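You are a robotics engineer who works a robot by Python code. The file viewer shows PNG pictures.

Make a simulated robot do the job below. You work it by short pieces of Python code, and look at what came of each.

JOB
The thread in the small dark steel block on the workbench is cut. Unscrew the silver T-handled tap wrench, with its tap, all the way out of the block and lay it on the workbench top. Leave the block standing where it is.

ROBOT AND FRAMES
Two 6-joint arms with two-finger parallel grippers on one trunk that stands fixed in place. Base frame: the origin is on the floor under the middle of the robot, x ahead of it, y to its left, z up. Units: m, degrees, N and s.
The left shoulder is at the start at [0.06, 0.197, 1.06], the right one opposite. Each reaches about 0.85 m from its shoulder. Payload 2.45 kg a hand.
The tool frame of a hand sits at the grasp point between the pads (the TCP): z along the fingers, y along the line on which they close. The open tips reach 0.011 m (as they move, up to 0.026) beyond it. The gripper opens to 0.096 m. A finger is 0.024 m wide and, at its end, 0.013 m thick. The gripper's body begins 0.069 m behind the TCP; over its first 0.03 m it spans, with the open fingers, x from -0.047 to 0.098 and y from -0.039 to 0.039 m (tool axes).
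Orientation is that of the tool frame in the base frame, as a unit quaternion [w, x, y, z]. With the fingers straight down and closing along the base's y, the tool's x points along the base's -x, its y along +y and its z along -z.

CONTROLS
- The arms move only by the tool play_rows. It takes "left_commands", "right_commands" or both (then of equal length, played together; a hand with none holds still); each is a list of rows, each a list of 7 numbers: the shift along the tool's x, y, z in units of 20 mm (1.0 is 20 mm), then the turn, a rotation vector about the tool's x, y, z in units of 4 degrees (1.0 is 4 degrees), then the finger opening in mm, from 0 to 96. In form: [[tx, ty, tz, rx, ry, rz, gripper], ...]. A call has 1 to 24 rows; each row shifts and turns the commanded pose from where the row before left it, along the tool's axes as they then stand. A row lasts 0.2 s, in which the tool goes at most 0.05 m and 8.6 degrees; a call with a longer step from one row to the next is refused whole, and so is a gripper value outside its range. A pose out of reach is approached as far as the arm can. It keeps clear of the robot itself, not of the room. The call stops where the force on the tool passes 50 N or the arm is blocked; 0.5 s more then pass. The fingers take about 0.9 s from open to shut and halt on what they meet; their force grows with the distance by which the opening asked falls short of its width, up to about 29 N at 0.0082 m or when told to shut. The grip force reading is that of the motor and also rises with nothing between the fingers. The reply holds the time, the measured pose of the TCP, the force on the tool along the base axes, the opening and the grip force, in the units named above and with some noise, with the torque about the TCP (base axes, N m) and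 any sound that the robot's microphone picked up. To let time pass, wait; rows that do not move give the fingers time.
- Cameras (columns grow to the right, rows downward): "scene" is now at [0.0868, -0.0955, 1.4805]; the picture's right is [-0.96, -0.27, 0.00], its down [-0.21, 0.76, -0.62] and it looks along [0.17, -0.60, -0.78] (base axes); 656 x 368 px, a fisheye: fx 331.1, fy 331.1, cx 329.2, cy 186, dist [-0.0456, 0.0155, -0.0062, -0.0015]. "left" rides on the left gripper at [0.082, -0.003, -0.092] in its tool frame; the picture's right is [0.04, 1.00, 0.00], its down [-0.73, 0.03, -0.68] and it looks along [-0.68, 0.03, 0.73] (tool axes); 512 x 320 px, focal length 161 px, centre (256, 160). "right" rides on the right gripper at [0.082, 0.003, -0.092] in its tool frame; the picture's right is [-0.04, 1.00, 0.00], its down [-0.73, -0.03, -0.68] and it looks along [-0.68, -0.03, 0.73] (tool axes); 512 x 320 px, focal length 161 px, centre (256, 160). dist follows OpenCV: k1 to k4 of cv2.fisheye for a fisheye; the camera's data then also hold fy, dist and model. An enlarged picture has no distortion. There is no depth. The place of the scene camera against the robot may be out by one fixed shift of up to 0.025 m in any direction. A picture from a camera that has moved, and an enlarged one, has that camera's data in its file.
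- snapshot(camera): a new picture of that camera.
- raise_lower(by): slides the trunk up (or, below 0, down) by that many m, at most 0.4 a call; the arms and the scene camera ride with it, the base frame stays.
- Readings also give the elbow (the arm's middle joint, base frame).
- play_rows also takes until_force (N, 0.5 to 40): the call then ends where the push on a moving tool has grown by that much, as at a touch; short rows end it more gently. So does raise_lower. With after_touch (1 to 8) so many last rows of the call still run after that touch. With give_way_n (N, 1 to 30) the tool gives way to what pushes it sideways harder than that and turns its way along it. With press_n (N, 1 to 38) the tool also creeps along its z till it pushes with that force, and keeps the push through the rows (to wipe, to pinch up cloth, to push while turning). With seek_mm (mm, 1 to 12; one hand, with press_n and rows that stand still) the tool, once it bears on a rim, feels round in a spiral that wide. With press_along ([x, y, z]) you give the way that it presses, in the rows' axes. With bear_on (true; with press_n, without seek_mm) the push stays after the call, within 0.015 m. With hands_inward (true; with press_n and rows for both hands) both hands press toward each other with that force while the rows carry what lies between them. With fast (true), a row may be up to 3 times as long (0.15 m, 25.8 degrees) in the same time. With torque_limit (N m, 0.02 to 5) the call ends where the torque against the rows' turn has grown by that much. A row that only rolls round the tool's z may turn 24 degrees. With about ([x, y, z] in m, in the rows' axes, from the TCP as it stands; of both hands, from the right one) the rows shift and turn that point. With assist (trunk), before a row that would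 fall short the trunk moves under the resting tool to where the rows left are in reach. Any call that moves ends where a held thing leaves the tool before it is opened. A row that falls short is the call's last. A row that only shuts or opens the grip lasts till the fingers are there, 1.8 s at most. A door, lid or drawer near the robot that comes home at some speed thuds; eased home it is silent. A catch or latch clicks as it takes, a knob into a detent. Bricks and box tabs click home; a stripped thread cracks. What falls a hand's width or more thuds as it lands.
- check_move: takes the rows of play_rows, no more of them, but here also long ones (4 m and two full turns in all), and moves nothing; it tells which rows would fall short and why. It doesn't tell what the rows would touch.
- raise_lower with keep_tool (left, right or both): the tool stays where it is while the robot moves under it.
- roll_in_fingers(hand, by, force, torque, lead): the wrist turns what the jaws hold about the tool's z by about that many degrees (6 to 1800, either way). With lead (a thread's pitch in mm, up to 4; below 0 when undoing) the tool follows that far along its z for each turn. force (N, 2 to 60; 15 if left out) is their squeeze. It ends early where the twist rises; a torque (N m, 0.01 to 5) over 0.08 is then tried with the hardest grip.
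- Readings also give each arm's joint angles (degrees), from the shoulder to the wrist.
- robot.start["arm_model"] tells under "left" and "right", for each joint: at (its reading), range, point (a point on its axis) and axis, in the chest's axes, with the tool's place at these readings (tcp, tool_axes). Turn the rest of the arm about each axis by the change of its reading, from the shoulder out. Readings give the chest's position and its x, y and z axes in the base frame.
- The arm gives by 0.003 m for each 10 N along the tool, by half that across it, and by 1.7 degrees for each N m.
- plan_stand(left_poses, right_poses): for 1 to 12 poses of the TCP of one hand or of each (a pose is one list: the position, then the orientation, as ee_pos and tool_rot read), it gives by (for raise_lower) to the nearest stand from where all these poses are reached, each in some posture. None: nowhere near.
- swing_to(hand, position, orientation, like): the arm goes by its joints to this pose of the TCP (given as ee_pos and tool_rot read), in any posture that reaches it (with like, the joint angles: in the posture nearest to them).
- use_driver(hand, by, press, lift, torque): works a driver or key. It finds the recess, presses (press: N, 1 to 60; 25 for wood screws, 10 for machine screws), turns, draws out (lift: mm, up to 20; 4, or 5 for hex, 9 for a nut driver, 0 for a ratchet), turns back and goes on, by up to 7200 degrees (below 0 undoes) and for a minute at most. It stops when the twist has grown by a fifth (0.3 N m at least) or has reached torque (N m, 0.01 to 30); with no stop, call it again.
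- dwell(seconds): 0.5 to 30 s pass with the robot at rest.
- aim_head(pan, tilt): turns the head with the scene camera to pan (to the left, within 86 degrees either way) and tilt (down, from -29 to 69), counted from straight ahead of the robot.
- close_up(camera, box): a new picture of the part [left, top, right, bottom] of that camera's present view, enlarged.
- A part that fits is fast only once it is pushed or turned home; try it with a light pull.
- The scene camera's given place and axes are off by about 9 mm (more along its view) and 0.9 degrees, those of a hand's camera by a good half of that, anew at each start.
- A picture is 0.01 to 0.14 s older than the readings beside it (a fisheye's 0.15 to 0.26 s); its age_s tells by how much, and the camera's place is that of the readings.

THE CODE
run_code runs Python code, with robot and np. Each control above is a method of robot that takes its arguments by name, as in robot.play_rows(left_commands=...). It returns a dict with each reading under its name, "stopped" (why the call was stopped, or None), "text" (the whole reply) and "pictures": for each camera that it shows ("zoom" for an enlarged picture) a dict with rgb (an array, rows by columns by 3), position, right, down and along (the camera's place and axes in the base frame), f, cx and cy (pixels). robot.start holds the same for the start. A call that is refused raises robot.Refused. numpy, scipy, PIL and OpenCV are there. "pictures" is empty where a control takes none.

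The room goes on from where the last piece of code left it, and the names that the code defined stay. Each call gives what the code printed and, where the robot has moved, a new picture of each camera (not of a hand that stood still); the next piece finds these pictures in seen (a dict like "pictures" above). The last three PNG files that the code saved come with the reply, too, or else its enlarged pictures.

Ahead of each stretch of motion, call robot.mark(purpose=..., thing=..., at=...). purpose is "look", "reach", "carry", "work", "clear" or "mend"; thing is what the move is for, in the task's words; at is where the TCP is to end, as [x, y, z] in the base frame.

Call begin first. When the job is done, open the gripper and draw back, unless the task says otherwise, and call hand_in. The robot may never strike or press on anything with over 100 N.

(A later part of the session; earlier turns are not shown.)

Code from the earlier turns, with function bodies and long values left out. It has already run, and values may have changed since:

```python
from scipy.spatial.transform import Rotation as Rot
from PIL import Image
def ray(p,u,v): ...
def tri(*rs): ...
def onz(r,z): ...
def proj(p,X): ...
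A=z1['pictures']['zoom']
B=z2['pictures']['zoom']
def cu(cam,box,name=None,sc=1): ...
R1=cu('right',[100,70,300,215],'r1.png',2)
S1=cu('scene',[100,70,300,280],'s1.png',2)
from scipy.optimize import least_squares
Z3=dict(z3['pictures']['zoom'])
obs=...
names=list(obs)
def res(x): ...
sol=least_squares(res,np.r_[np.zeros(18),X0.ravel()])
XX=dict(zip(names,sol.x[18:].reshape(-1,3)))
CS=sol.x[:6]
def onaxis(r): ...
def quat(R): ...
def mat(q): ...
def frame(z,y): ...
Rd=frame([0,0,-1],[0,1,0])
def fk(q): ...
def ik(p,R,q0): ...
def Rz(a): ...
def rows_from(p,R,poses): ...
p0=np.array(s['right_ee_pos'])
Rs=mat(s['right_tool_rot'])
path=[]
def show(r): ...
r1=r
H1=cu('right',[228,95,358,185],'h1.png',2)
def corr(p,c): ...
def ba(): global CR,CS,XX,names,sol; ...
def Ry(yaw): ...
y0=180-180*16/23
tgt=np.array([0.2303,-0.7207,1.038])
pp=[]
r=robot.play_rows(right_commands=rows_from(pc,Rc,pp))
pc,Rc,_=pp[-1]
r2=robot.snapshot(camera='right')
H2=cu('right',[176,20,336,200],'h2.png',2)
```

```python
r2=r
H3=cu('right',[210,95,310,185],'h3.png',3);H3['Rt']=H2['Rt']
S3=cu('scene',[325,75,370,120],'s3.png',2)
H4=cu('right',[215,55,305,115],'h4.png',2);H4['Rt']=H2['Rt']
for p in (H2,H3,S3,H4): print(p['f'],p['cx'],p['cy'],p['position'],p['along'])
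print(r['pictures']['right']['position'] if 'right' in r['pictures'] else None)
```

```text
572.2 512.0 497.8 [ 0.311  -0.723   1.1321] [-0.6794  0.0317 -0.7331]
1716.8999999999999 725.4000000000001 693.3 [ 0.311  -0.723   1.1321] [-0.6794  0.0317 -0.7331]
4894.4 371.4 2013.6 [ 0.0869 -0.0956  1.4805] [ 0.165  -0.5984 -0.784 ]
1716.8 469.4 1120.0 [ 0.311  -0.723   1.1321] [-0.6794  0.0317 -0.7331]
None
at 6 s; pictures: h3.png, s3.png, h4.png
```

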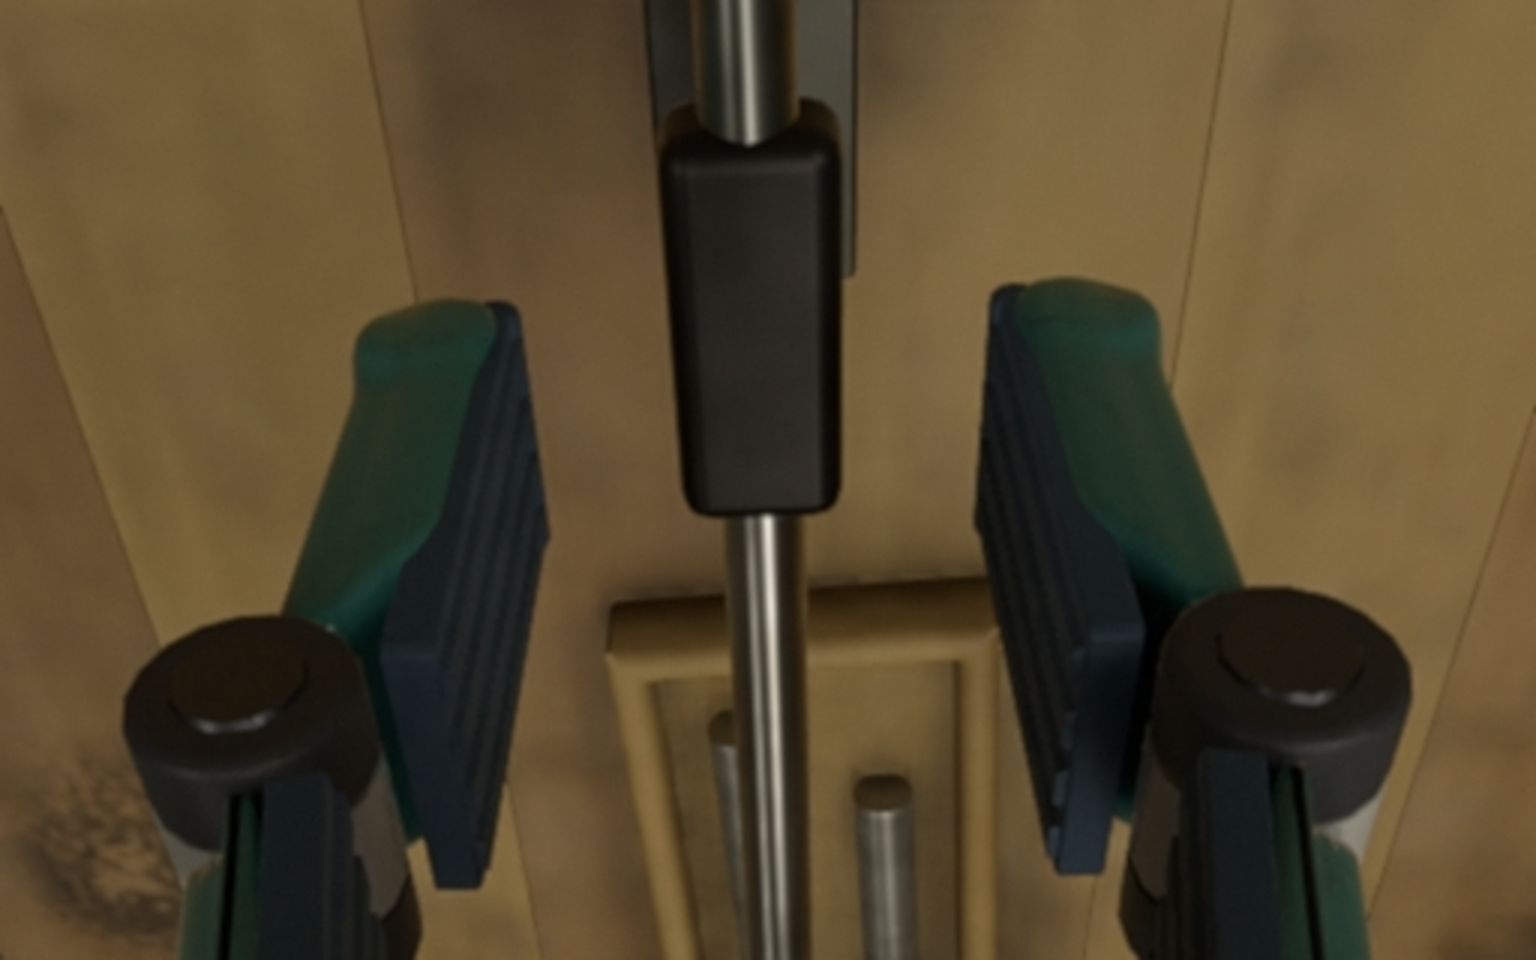

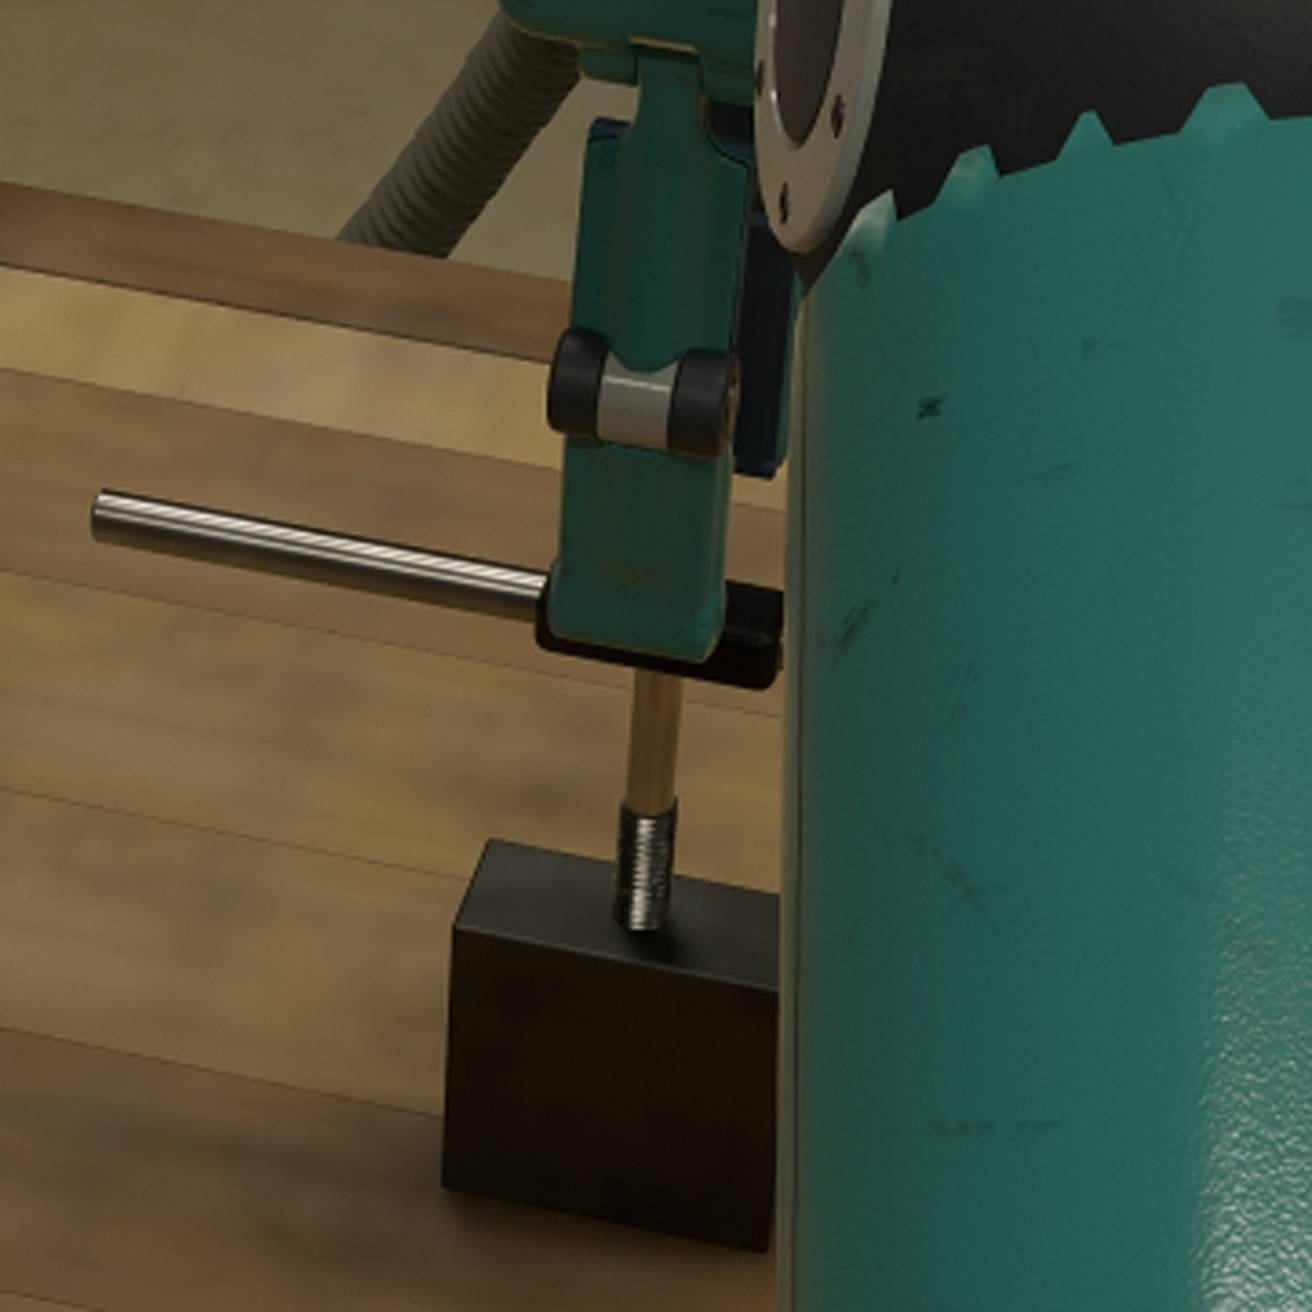

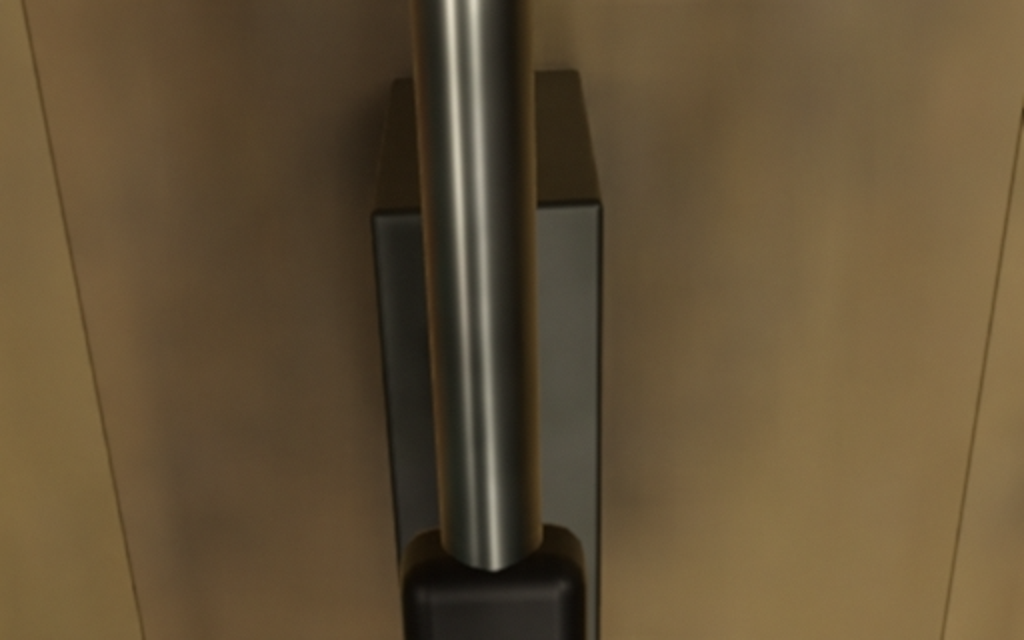

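```python
for n,uv in {'tn+':(371,212),'tf+':(603,203),'bn+':(394,78)}.items(): obs[n].append(('R',H4,*uv))
obs['tf-'].append(('R',H3,855,276))
obs['bar-'].append(('R',H2,529,595))
obs['hubtop']=[('S',A,315,251),('R',H1,470,410),('R',Z3,245,350)]
tcp2=np.array(r2['right_ee_pos']);Rt2=H2['Rt']
res0=res
fing=[((1,-1,0),(520,305)),((-1,-1,0),(550,536)),((1,1,0),(991,288)),((-1,1,0),(975,521))]
def res(x):
    r=list(res0(x[:-4]));w,zt,yk,zk=x[-4:]
    P=corr(H3,x[6:12])
    for (a,b,_),uv in fing:
        r+=list((proj(P,tcp2+Rt2@np.array([a*w,b*0.019,zt]))-uv)/3)
    r.append((w-0.0115)/0.001);r.append((zt-0.024)/0.002)
    r+= [yk,zk]
    return np.array(r)
def ba():
    global names,XX,CS,CR,sol
    names=list(obs)
    X0=np.array([XX[n] if n in XX else tri(*[ray(corr(p,CS if c=='S' else CR),u,v) for c,p,u,v in obs[n]])[0] for n in names])
    sol=least_squares(res,np.r_[CS,CR,np.zeros(6),X0.ravel(),0.0115,0.024,0,0])
    XX=dict(zip(names,sol.x[18:-4].reshape(-1,3)));CS=sol.x[:6];CR=sol.x[6:12]
    print(sol.cost,sol.x[:18].reshape(3,6),sol.x[-4:])
    for n in names[16:]: print(n,XX[n])
    print('block',np.mean([XX[n] for n in('tn+','tn-','tf+','tf-')],0),'bar',(XX['bar+']+XX['bar-'])/2)
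ba()
print(np.round(sol.fun[70:],1))
P=corr(H3,CR);zt=XX['hubtop'][2]
for uv in[(750,165),(762,510),(662,200),(841,195),(683,490),(840,486)]: print(uv,onz(ray(P,*uv),zt-0.001))
Sc=corr(S3,CS)
print(proj(Sc,tcp2+Rt2@[0,-0.032,0.023]),proj(Sc,tcp2+Rt2@[-0.0115,0.019,0.024]))
```

```text
80.90044761483836 [[ 0.0173  0.0218 -0.0066  0.0029  0.0064 -0.0058]
 [ 0.0007  0.0015 -0.0039  0.0133 -0.0093  0.0166]
 [ 0.0002 -0.0034  0.0004 -0.0157 -0.0123 -0.0097]] [0.0117 0.0253 0.     0.    ]
tn+ [ 0.2579 -0.7083  0.939 ]
tn- [ 0.1991 -0.7077  0.9387]
tf+ [ 0.2574 -0.7325  0.9388]
tf- [ 0.1985 -0.7315  0.9387]
bn+ [ 0.2578 -0.7081  0.8811]
bn- [ 0.1992 -0.7075  0.8806]
bar+ [ 0.3227 -0.7201  0.9995]
bar- [ 0.1331 -0.7182  0.9989]
hubtop [ 0.2281 -0.7282  0.9955]
block [ 0.2282 -0.72    0.9388] bar [ 0.2279 -0.7191  0.9992]
[ 0.4  0.5  0.5 -0.3  0.5  0.8  0.7  0.  -1.1  0.3  0.4 -0.3 -0.9  0.5
 -0.2  0.7 -1.4  0.7  0.1 -0.4 -1.  -1.7  0.5  1.4 -1.1 -1.4  0.8 -0.4
 -0.3  0.8 -1.7  0.8 -0.2 -0.5  1.7 -0.5  0.2 -0.7  0.4 -0.5  0.1 -0.5
  0.7 -0.1 -0.6  0.3 -0.2 -0.8 -0.8 -0.   2.1 -0.1 -0.2  1.  -0.3 -2.4
 -2.2  0.7  0.3 -3.6 -0.2  3.8 -0.5  4.   0.7  0.8  1.3  1.7 -0.5  0.3
  0.6 -0.6  0.2  0.5 -1.3  2.2 -1.5  2.7  0.1 -1.1  0.1 -2.6 -2.  -1.6
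 -0.1  0.6 -0.4  0.4 -0.6 -0.5 -0.7  0.2 -0.4 -0.2 -0.4  0.1  0.8  2.2
  0.1  0.9 -0.6  1.9 -0.3  0.2  0.7  0.   0. ]
(750, 165) [ 0.2419 -0.7205  0.9945]
(762, 510) [ 0.204  -0.7197  0.9945]
(662, 200) [ 0.239  -0.7125  0.9945]
(841, 195) [ 0.2386 -0.7284  0.9945]
(683, 490) [ 0.207  -0.7118  0.9945]
(840, 486) [ 0.2066 -0.7277  0.9945]
[616.9405 636.1477] [763.2672 463.8534]
at 6 s; pictures: none, as the robot has not moved
```

```python
del obs['hubtop']
ba()
print(np.round(sol.fun,1))
P=corr(H3,CR);zb=(XX['bar+']+XX['bar-'])[2]/2
for uv in[(750,165),(762,510),(662,200),(841,195),(683,490),(840,486)]: print(uv,onz(ray(P,*uv),zb+0.0055))
print(onz(ray(P,748,146),zb+0.004))
Sc=corr(S3,CS)
print(proj(Sc,tcp2+Rt2@[0,-0.032,0.023]),proj(Sc,tcp2+Rt2@[-0.0115,0.019,0.024]))
print(tcp2, H3['position']-Rt2@[0.082,0.003,-0.092], Rs.T@(R1['position']-p0), Rt2.T@(H3['position']-tcp2), H1['Rt'].T@(H1['position']-r1['right_ee_pos']))
for p in (R1,H1,H3): print(p['Rt'].T@p['along'],p['Rt'].T@p['right'])
```

```text
62.186156731421875 [[ 0.0183  0.023  -0.0045  0.0032  0.0079 -0.0062]
 [ 0.0011  0.0016 -0.0038  0.0137 -0.0099  0.0157]
 [ 0.0005 -0.0026  0.0009 -0.0154 -0.0126 -0.0098]] [0.0118 0.0257 0.     0.    ]
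tn+ [ 0.2581 -0.7084  0.9391]
tn- [ 0.1993 -0.7077  0.9389]
tf+ [ 0.2576 -0.7325  0.9389]
tf- [ 0.1987 -0.7316  0.9388]
bn+ [ 0.258  -0.7081  0.8813]
bn- [ 0.1994 -0.7075  0.8808]
bar+ [ 0.3227 -0.7186  1.0011]
bar- [ 0.1333 -0.7183  0.9992]
block [ 0.2284 -0.72    0.9389] bar [ 0.228  -0.7185  1.0001]
[ 0.4 -0.3  1.1  0.9  0.1 -0.2  0.6 -0.3 -0.4  0.5 -0.5 -0.2 -0.  -0.6
 -0.8 -0.7  0.3 -1.5 -0.   0.3 -0.2  0.4 -0.  -0.2  1.  -0.6  0.8 -0.2
  1.   1.3 -1.4 -0.5 -0.3 -1.8 -0.1 -0.2  0.1 -0.3  0.2  0.3 -0.3  0.5
  0.1  0.2 -0.2  0.4 -0.2 -0.3  0.3 -0.5 -0.  -0.   0.  -0.   0.1  0.3
 -0.3  0.4  0.1  0.3 -0.4  0.4 -0.3  0.2 -0.3 -0.1 -0.2 -0.1  0.6 -0.5
  0.4  0.5  0.5 -0.2  0.6  1.4  0.8  0.2 -0.8  0.7  0.4 -0.1 -1.   1.1
 -0.2  0.8 -1.4  1.1  0.1  0.2 -0.7 -1.4  0.8  1.8 -1.1 -1.2  0.6  0.2
 -0.2  1.  -1.5  1.1 -0.1 -0.2  1.6 -0.2  0.2 -0.6  0.7 -0.2  0.  -0.5
  0.5  0.2 -0.6  0.3 -0.1 -0.6 -0.9  0.2  2.3  0.4 -0.3  1.1 -0.6 -1.6
 -2.   1.1  0.2 -3.4  1.4  1.8 -0.3  0.3  0.8 -0.6  0.4  0.5 -1.3  2.2
 -1.6  2.6  0.2 -0.9  0.3 -2.5 -2.1 -1.6 -0.1  0.6 -0.3  0.4 -0.4 -0.5
 -0.7  0.2 -0.4 -0.2 -0.4  0.1  0.7  2.1  0.1  0.4 -0.5  1.4 -0.1  0.3
  0.8  0.   0. ]
(750, 165) [ 0.2476 -0.7209  1.0056]
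(762, 510) [ 0.2127 -0.7201  1.0056]
(662, 200) [ 0.245  -0.7135  1.0056]
(841, 195) [ 0.2446 -0.7282  1.0056]
(683, 490) [ 0.2154 -0.7128  1.0056]
(840, 486) [ 0.2151 -0.7276  1.0056]
[ 0.2485 -0.7207  1.0041]
[618.8381 640.8392] [764.5694 468.8005]
[ 0.2286 -0.7208  1.0394] [ 0.2288 -0.7195  1.0403] [ 0.0806  0.0042 -0.0929] [ 0.0822  0.0017 -0.0929] [ 0.0823  0.0052 -0.093 ]
[-0.6779 -0.0284  0.7347] [-0.0409  0.9992  0.001 ]
[-0.6777 -0.0272  0.7348] [-0.0379  0.9993  0.0021]
[-0.6781 -0.0276  0.7345] [-0.041   0.9992 -0.0003]
at 6 s; pictures: none, as the robot has not moved
```

```python
views={id(R1):0,id(Z3):0,id(B):0,id(H1):1,id(H2):2,id(H3):2,id(H4):2}
tcps=[p0,np.array(r1['right_ee_pos']),tcp2]
free=names[:16]
def model(m):
    x,y,zb,l,w,h,ya,L,hb,yb=m;c=np.array([x,y,zb]);D={}
    for n,(a,b,k) in {'tn+':(1,1,1),'tn-':(-1,1,1),'tf+':(1,-1,1),'tf-':(-1,-1,1),'bn+':(1,1,0),'bn-':(-1,1,0)}.items(): D[n]=c+Rz(ya)@[a*l/2,b*w/2,k*h]
    D['bar+']=c+Rz(yb)@[L/2,0,hb];D['bar-']=c+Rz(yb)@[-L/2,0,hb]
    return D
def res2(x):
    C={'S':x[:6],'R':x[6:12],'L':x[12:18]};V=x[18:36].reshape(3,6);m=x[36:46];w,zt,hl,hw=x[46:50]
    X=dict(zip(free,x[50:].reshape(-1,3)));X.update(model(m));r=[]
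    def cam(c,p):
        q=corr(p,C[c])
        return corr(q,V[views[id(p)]]) if c=='R' else q
    for n in obs:
        for c,p,u,v in obs[n]:
            r+=list((proj(cam(c,p),X[n])-[u,v])/(3 if n in('ball','hammer_end','h1ca','h1cb','bar+','bar-') else 2))
    r+=list(C['S'][:3]/0.013)+list(C['S'][3:]/np.radians(.7))
    for c in 'RL': r+=list(C[c][:3]/0.004)+list(C[c][3:]/np.radians(.5))
    r+=list(V[:,:3].ravel()/0.001)+list(V[:,3:].ravel()/np.radians(.15))
    r+=[(X[n][2]-m[2])/0.0005 for n in('corner_near','corner_far')]
    P=corr(H3,C['R'])
    for (a,b,_),uv in fing: r+=list((proj(P,tcp2+Rt2@np.array([a*w,b*0.019,zt]))-uv)/3)
    r+=[(w-0.0115)/0.001,(zt-0.024)/0.002]
    Sc=corr(S3,C['S']);t2=tcp2+Rt2@V[2,:3]
    r+=list((proj(Sc,t2+Rt2@[0,-0.031,zt-0.001])-[628,648])/[4,8])+list((proj(Sc,t2+Rt2@[-w,0.019,zt])-[773,478])/4)
    Sc=corr(S1,C['S']);t0=p0+Rs@V[0,:3]
    r+=list((proj(Sc,t0+Rs@[w,-0.048,0.011])-[1250,286])/5)+list((proj(Sc,t0+Rs@[-w,-0.048,0.011])-[1176,271])/5)
    P=cam('R',H3);c=np.array([m[0],m[1],m[2]+m[8]])
    r+=list((proj(P,c+Rz(m[9])@[hl,0,0.004])-[748,146])/4)+list((proj(P,c+Rz(m[9])@[-hl+0.0005,0,0.0055])-[762,515])/[3,8])
    r+=[(hl-0.02)/0.001,hw]
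    return np.array(r)
x0=np.r_[CS,CR,np.zeros(24),0.229,-0.72,0.878,0.059,0.024,0.059,0,0.19,0.119,0,0.0115,0.024,0.02,0,np.array([XX[n] for n in free]).ravel()]
so=least_squares(res2,x0,x_scale='jac')
sd=np.sqrt(np.diag(np.linalg.inv(so.jac.T@so.jac)))
print(so.cost);print(so.x[:36].reshape(6,6));print(so.x[36:50]);print(sd[36:50]);print(np.round(so.fun[-30:],1))
m=so.x[36:46];CS=so.x[:6];CR=so.x[6:12]
print('hub rel. to hand',np.array([m[0],m[1],m[2]+m[8]])-(tcp2+Rt2@so.x[30:33]))
```

```text
25.572349845726905
[[ 0.019   0.0215 -0.002   0.0057  0.015   0.0006]
 [ 0.0005  0.     -0.0054  0.0076 -0.0039  0.0037]
 [-0.0003 -0.0015  0.0011 -0.0138 -0.0076 -0.0047]
 [ 0.0006 -0.0006 -0.0002  0.0009  0.      0.0006]
 [ 0.0001 -0.0005 -0.0007  0.0009 -0.0003  0.0011]
 [ 0.0008 -0.0001  0.001   0.0005  0.0019 -0.0002]]
[ 0.2299 -0.7204  0.8797  0.059   0.0241  0.0587 -0.2125  0.1903  0.1187
 -0.3507  0.0117  0.0249  0.019   0.    ]
[0.0008 0.0009 0.0021 0.0003 0.0002 0.0005 0.2737 0.0012 0.0009 0.3507
 0.0002 0.0014 0.0004 1.    ]
[ 0.4  0.2  0.7 -0.1 -0.1 -0.  -0.1  0.1  0.8 -0.2 -0.1  0.1 -0.1  0.4
  0.2  0.5 -0.5 -0.1 -0.   0.4 -0.4 -0.3 -0.1  0.  -0.  -0.  -0.1  0.9
 -1.   0. ]
hub rel. to hand [ 0.0005  0.0002 -0.0401]
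at 6 s; pictures: none, as the robot has not moved
```

```python
def go(pp,**k):
    global pc,Rc
    r=robot.play_rows(right_commands=rows_from(pc,Rc,pp),**k)
    pc,Rc=np.array(pp[-1][0]),pp[-1][1]
    show(r);return r
g=pc+[0.0004,0.0002,-0.030]
robot.mark(purpose='reach',thing='tap wrench',at=[float(v) for v in g])
r=go([(pc+(g-pc)*0.45,Rc,34),(pc+(g-pc)*0.85,Rc,30),(g,Rc,26),(g,Rc,21),(g,Rc,16),(g,Rc,6),(g,Rc,6),(g,Rc,6)])
H5=cu('right',[210,115,310,215],'h5.png',2)
S5=cu('scene',[325,75,370,120],'s5.png',2)
print(pc,H5['position']-mat(r['right_tool_rot'])@[0.082,0.003,-0.092])
```

```text
t 8.2 stop None p [0.231, -0.721, 1.0088] yaw -0.2 z [-0.006  0.002 -1.   ] F [-2.0, -0.1, 0.6] T [0.0, -0.05, -0.02] open 0.0155 gf 24.4 q7 112.6
[ 0.2307 -0.7205  1.008 ] [ 0.2298 -0.7201  1.0095]
at 8 s; pictures: scene, right, h5.png, s5.png
```

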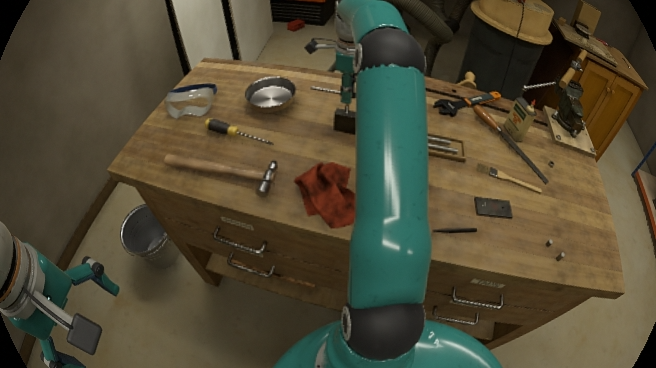

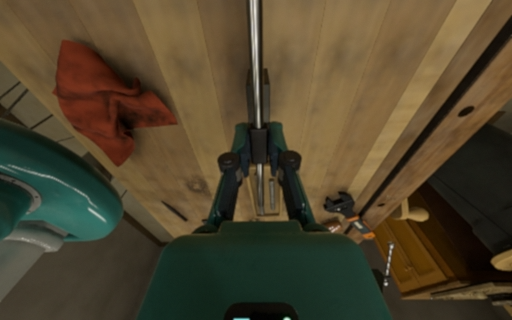

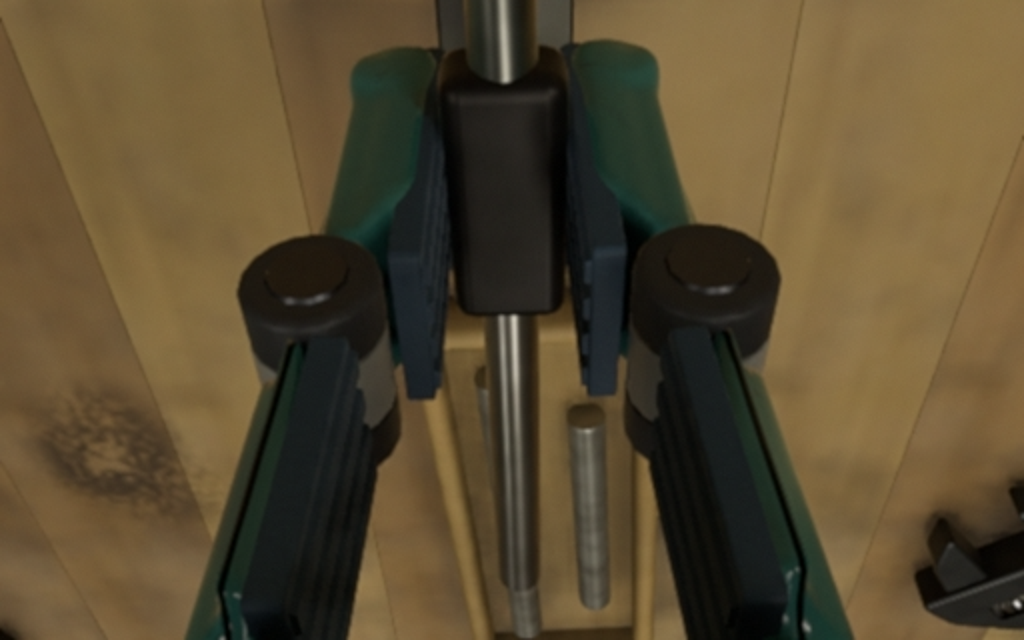

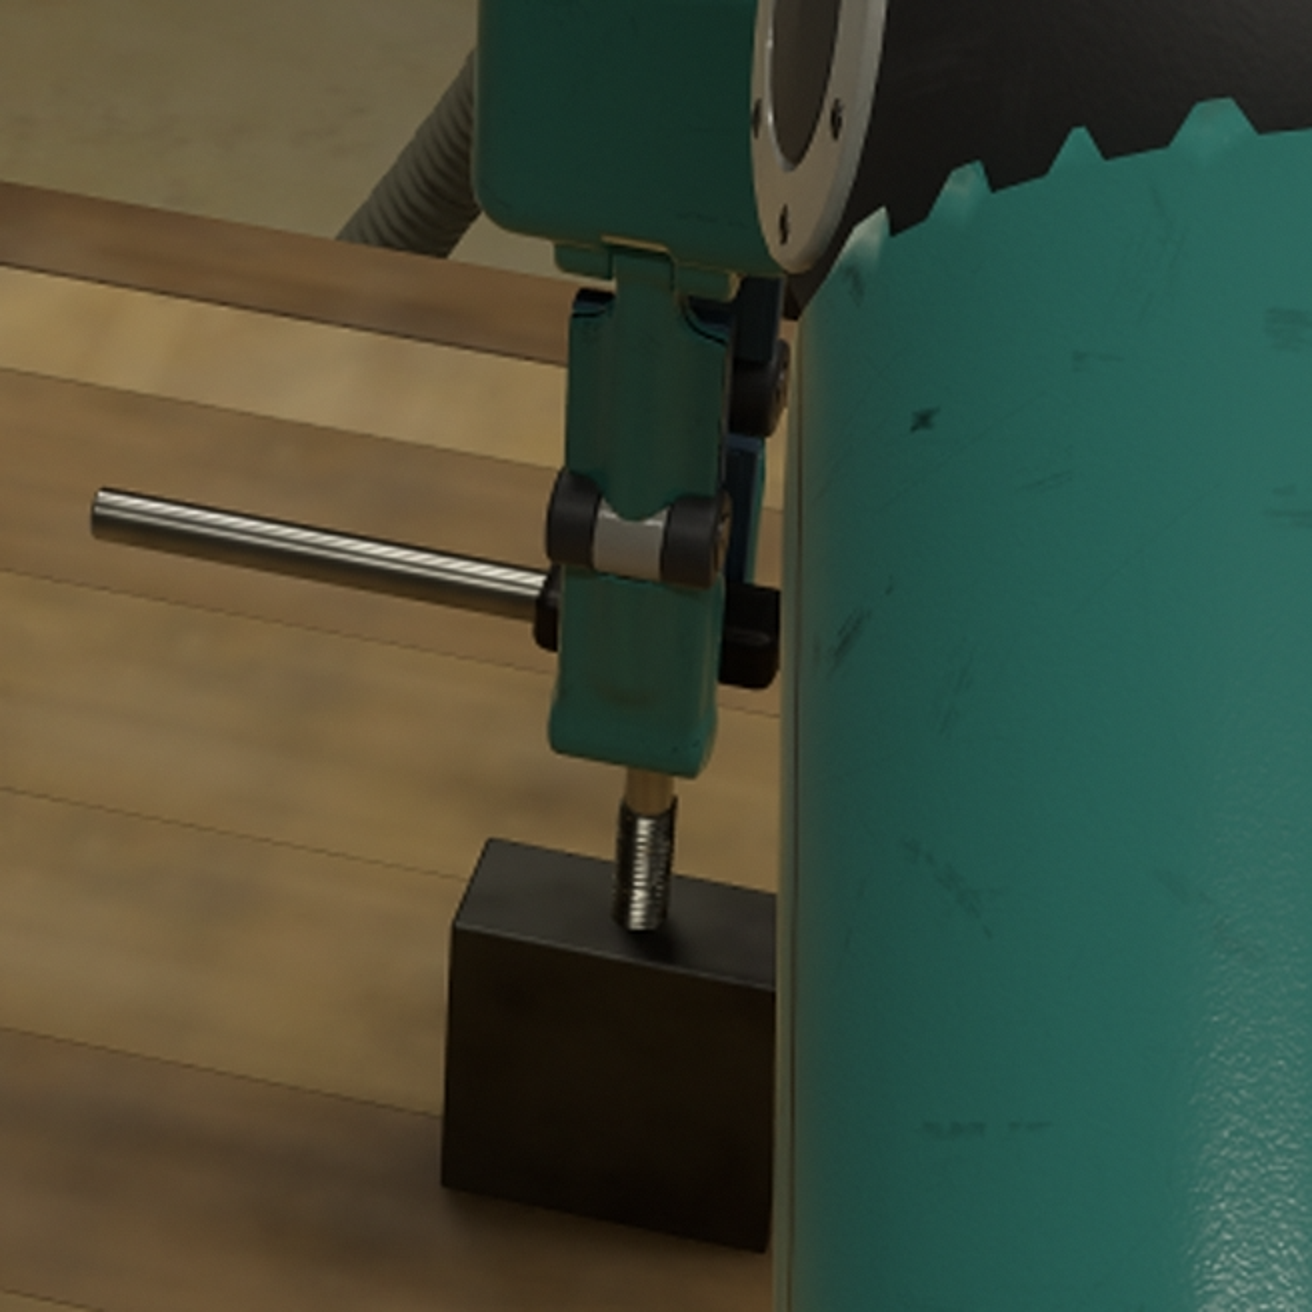

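```python
robot.mark(purpose='work',thing='tap wrench',at=[float(v) for v in pc])
yaw=0
r=go([(pc,Ry(a),6) for a in (5,12,20)],torque_limit=0.6);yaw=20
print(r['text'])
H6=cu('right',[200,45,320,165],'h6.png',2)
S6=cu('scene',[325,75,370,120],'s6.png',2)
```

```text
t 9.2 stop None p [0.2311, -0.7196, 1.0089] yaw 19.9 z [-0.0003  0.002  -1.    ] F [-1.3, 0.4, 0.5] T [0.07, -0.07, 0.02] open 0.0155 gf 23.7 q7 92.5
time: 9.2
left_ee_pos: [0.3681, -0.0421, 1.1745]
left_tool_rot: [0.0, 0.001, 1.0, -0.001]
left_ft_force: [-0.6, 0.1, 0.2]
left_torque: [0.0, 0.01, 0.0]
left_opening: 0.0959
left_grip_force: 0.0
left_joint angles: [-47.8, 25.6, 0.0, 81.6, -13.3, 88.0, 49.9]
left_elbow: [0.1776, 0.1729, 1.3749]
right_ee_pos: [0.2311, -0.7196, 1.0089]
right_tool_rot: [-0.001, 0.985, 0.173, 0.0]
right_ft_force: [-1.3, 0.4, 0.5]
right_torque: [0.07, -0.07, 0.02]
right_opening: 0.0155
right_grip_force: 23.7
right_joint angles: [68.2, 27.0, 0.0, 58.2, -7.6, 76.3, 92.5]
right_elbow: [0.13, -0.4547, 1.264]
right joints allow a turn about the tool's z of: [80.0, -260.0]
trunk travel left (down, up): [-0.535, 0.055]
chest position: [-0.0001, 0.0, 1.0582]
chest axes: [[1.0, -0.0001, 0.0], [0.0001, 1.0, 0.0001], [0.0, -0.0001, 1.0]]
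head pan, tilt: [-74.5, 51.6]
at 9 s; pictures: scene, right, h6.png, s6.png
```

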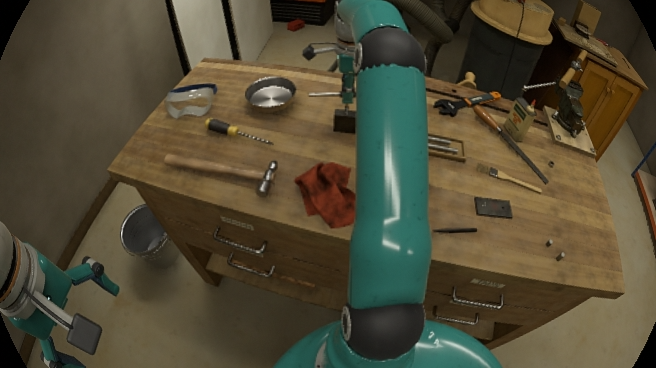

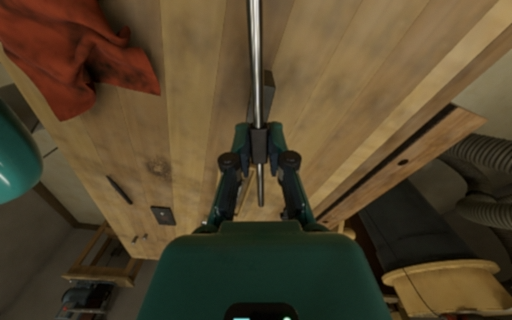

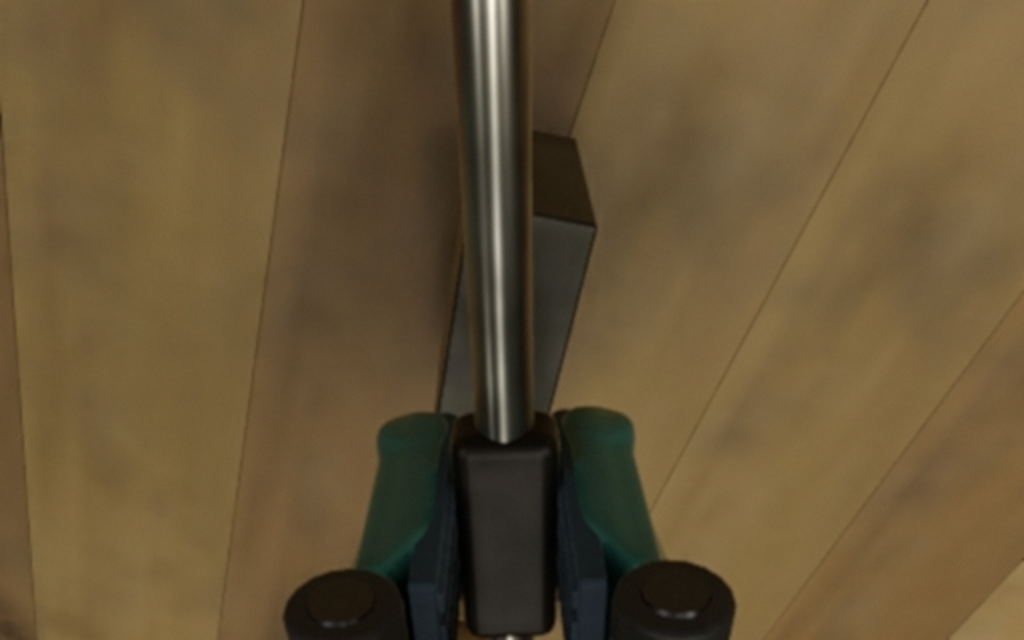

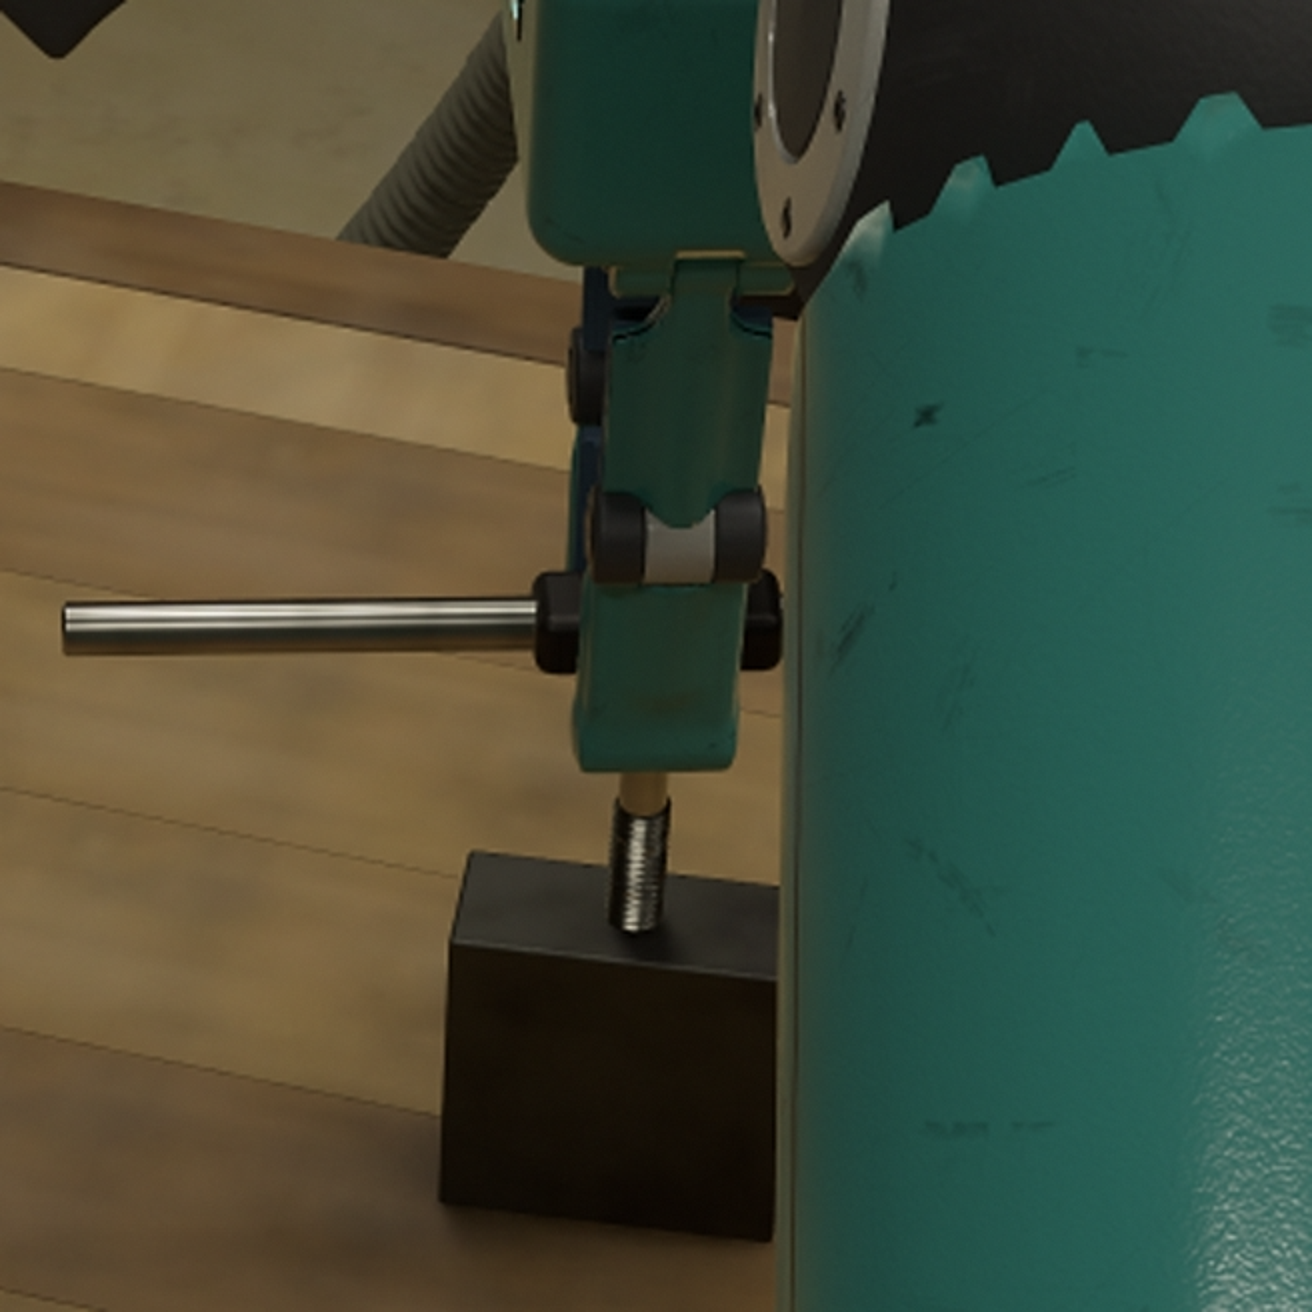

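```python
ztop=m[2]+m[5]
def blockpose(S,d):
    Sc=corr(S,CS)
    def f(x):
        mm=m.copy();mm[0],mm[1],mm[6]=x;D=model(mm)
        return np.concatenate([proj(Sc,D[n])-uv for n,uv in d.items()])
    o=least_squares(f,[m[0],m[1],0],x_scale=[.001,.001,1]);return o.x,np.round(o.fun,1)
print(blockpose(S5,{'tf+':(490,839),'tn+':(455,925),'bn+':(442,1187),'bn-':(768,1252)}))
print(blockpose(S6,{'tf+':(471,852),'tn+':(450,942),'bn+':(439,1202),'bn-':(772,1241)}))
im=H1['rgb'][220:330,390:480];Image.fromarray(im).resize((720,880),Image.BICUBIC).save('a.png')
im=Z3['rgb'][240:360,430:640] if Z3['rgb'].shape[0]>400 else Z3['rgb'][120:180,215:320]
Image.fromarray(im).resize((1260,720),Image.BICUBIC).save('b.png')
im=S6['rgb'][780:950,580:700];Image.fromarray(im).resize((720,1020),Image.BICUBIC).save('c.png')
Sc=corr(S6,CS);print(proj(Sc,[.23,-.72,.95])-proj(Sc,[.23,-.72,.951]),proj(Sc,[.23,-.72,.95])-proj(Sc,[.231,-.72,.95]))
```

```text
(array([ 0.2302, -0.7201, -0.3296]), array([ 0.1, -0.1, -1.7,  1.6,  2.7, -1. , -1. , -0.4]))
(array([ 0.2312, -0.7195,  6.3852]), array([-0.6, -0.3, -0.4,  0.4,  2.1, -0.3, -1.1,  0.2]))
[-0.3401  4.7752] [5.8009 1.0874]
at 9 s; pictures: a.png, b.png, c.png
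```

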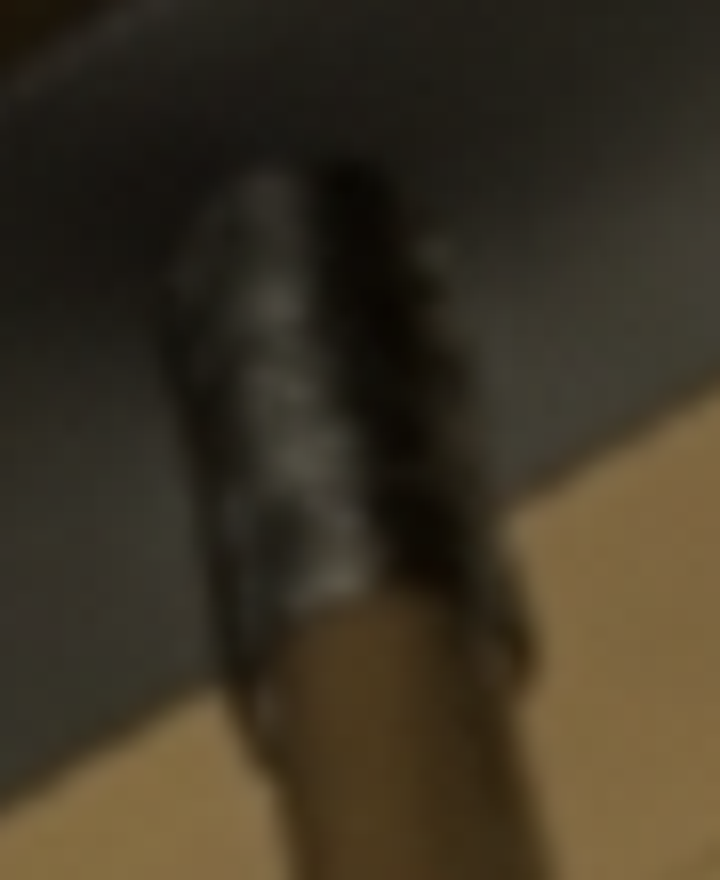

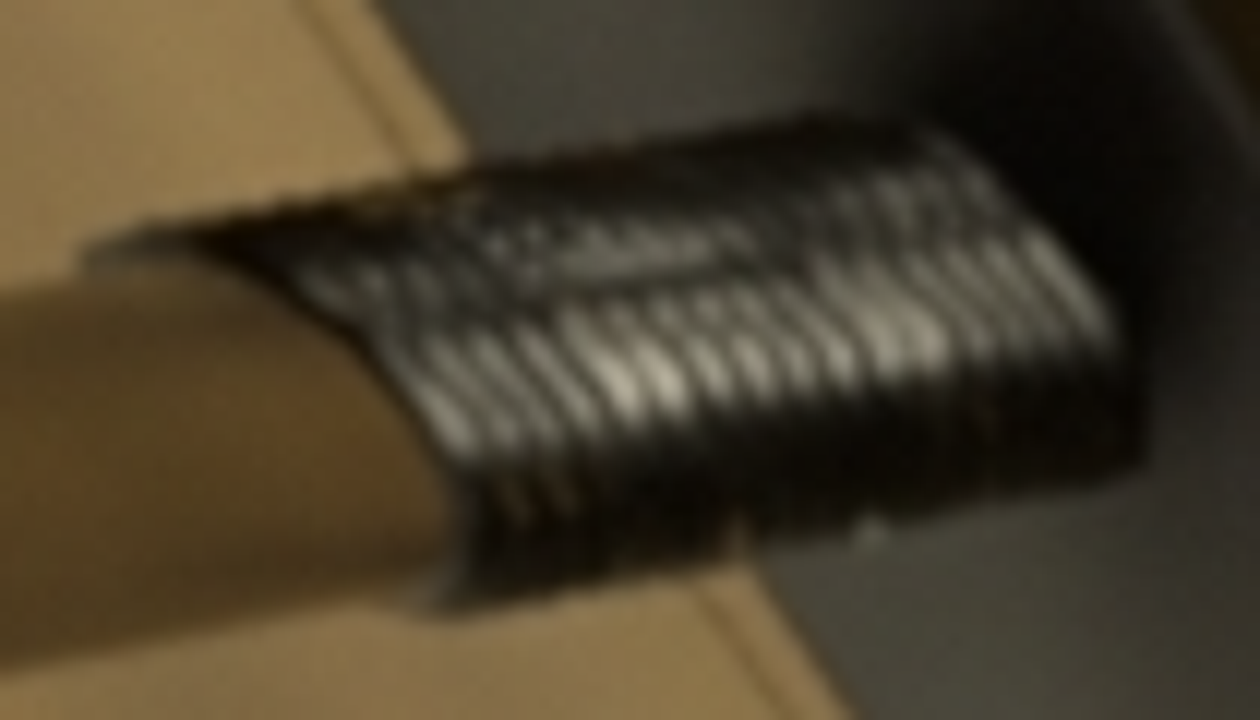

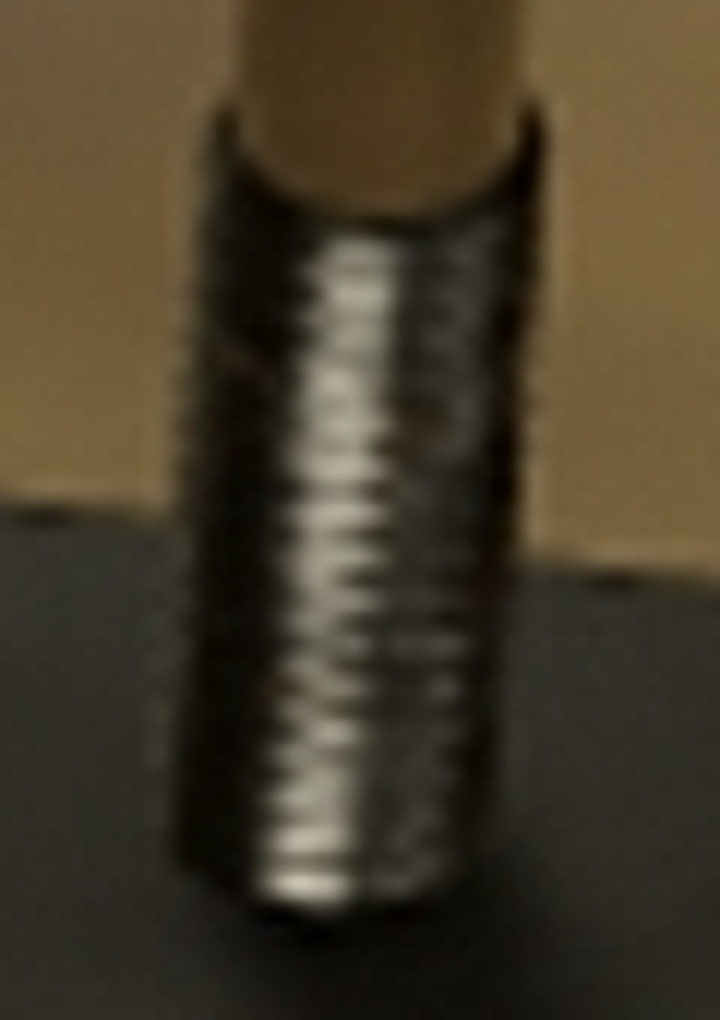

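```python
r=go([(pc,Ry(a),6) for a in (20,20,25,32,38)],press_n=10);yaw=38
print(r['text'][:300]);print(r['text'][-300:])
S7=cu('scene',[325,75,370,120],'s7.png',2)
```

```text
t 10.6 stop None p [0.2309, -0.7191, 1.0089] yaw 37.9 z [ 0.0013 -0.0038 -1.    ] F [-1.9, 1.0, 9.4] T [-0.06, -0.01, 0.02] open 0.0155 gf 24.1 q7 74.5
time: 10.6
left_ee_pos: [0.3683, -0.042, 1.1743]
left_tool_rot: [0.0, 0.001, 1.0, -0.001]
left_ft_force: [0.4, -1.0, -0.2]
left_torque: [-0.01, 0.0, -0.03]
left_opening: 0.0959
left_grip_force: 0.0
left_joint angles: [-47.8, 25.6, 0.0, 81.6, -13.3, 88.0, 49.9]
left_elbow: [0.1776, 0.1729, 1.3749]
ri
.5]
right_elbow: [0.1243, -0.454, 1.2707]
right joints allow a turn about the tool's z of: [90.0, -240.0]
trunk travel left (down, up): [-0.535, 0.055]
chest position: [0.0011, 0.0014, 1.0593]
chest axes: [[1.0, -0.0001, 0.0], [0.0001, 1.0, -0.0008], [0.0, 0.0008, 1.0]]
head pan, tilt: [-74.5, 51.6]
at 11 s; pictures: scene, right, s7.png
```

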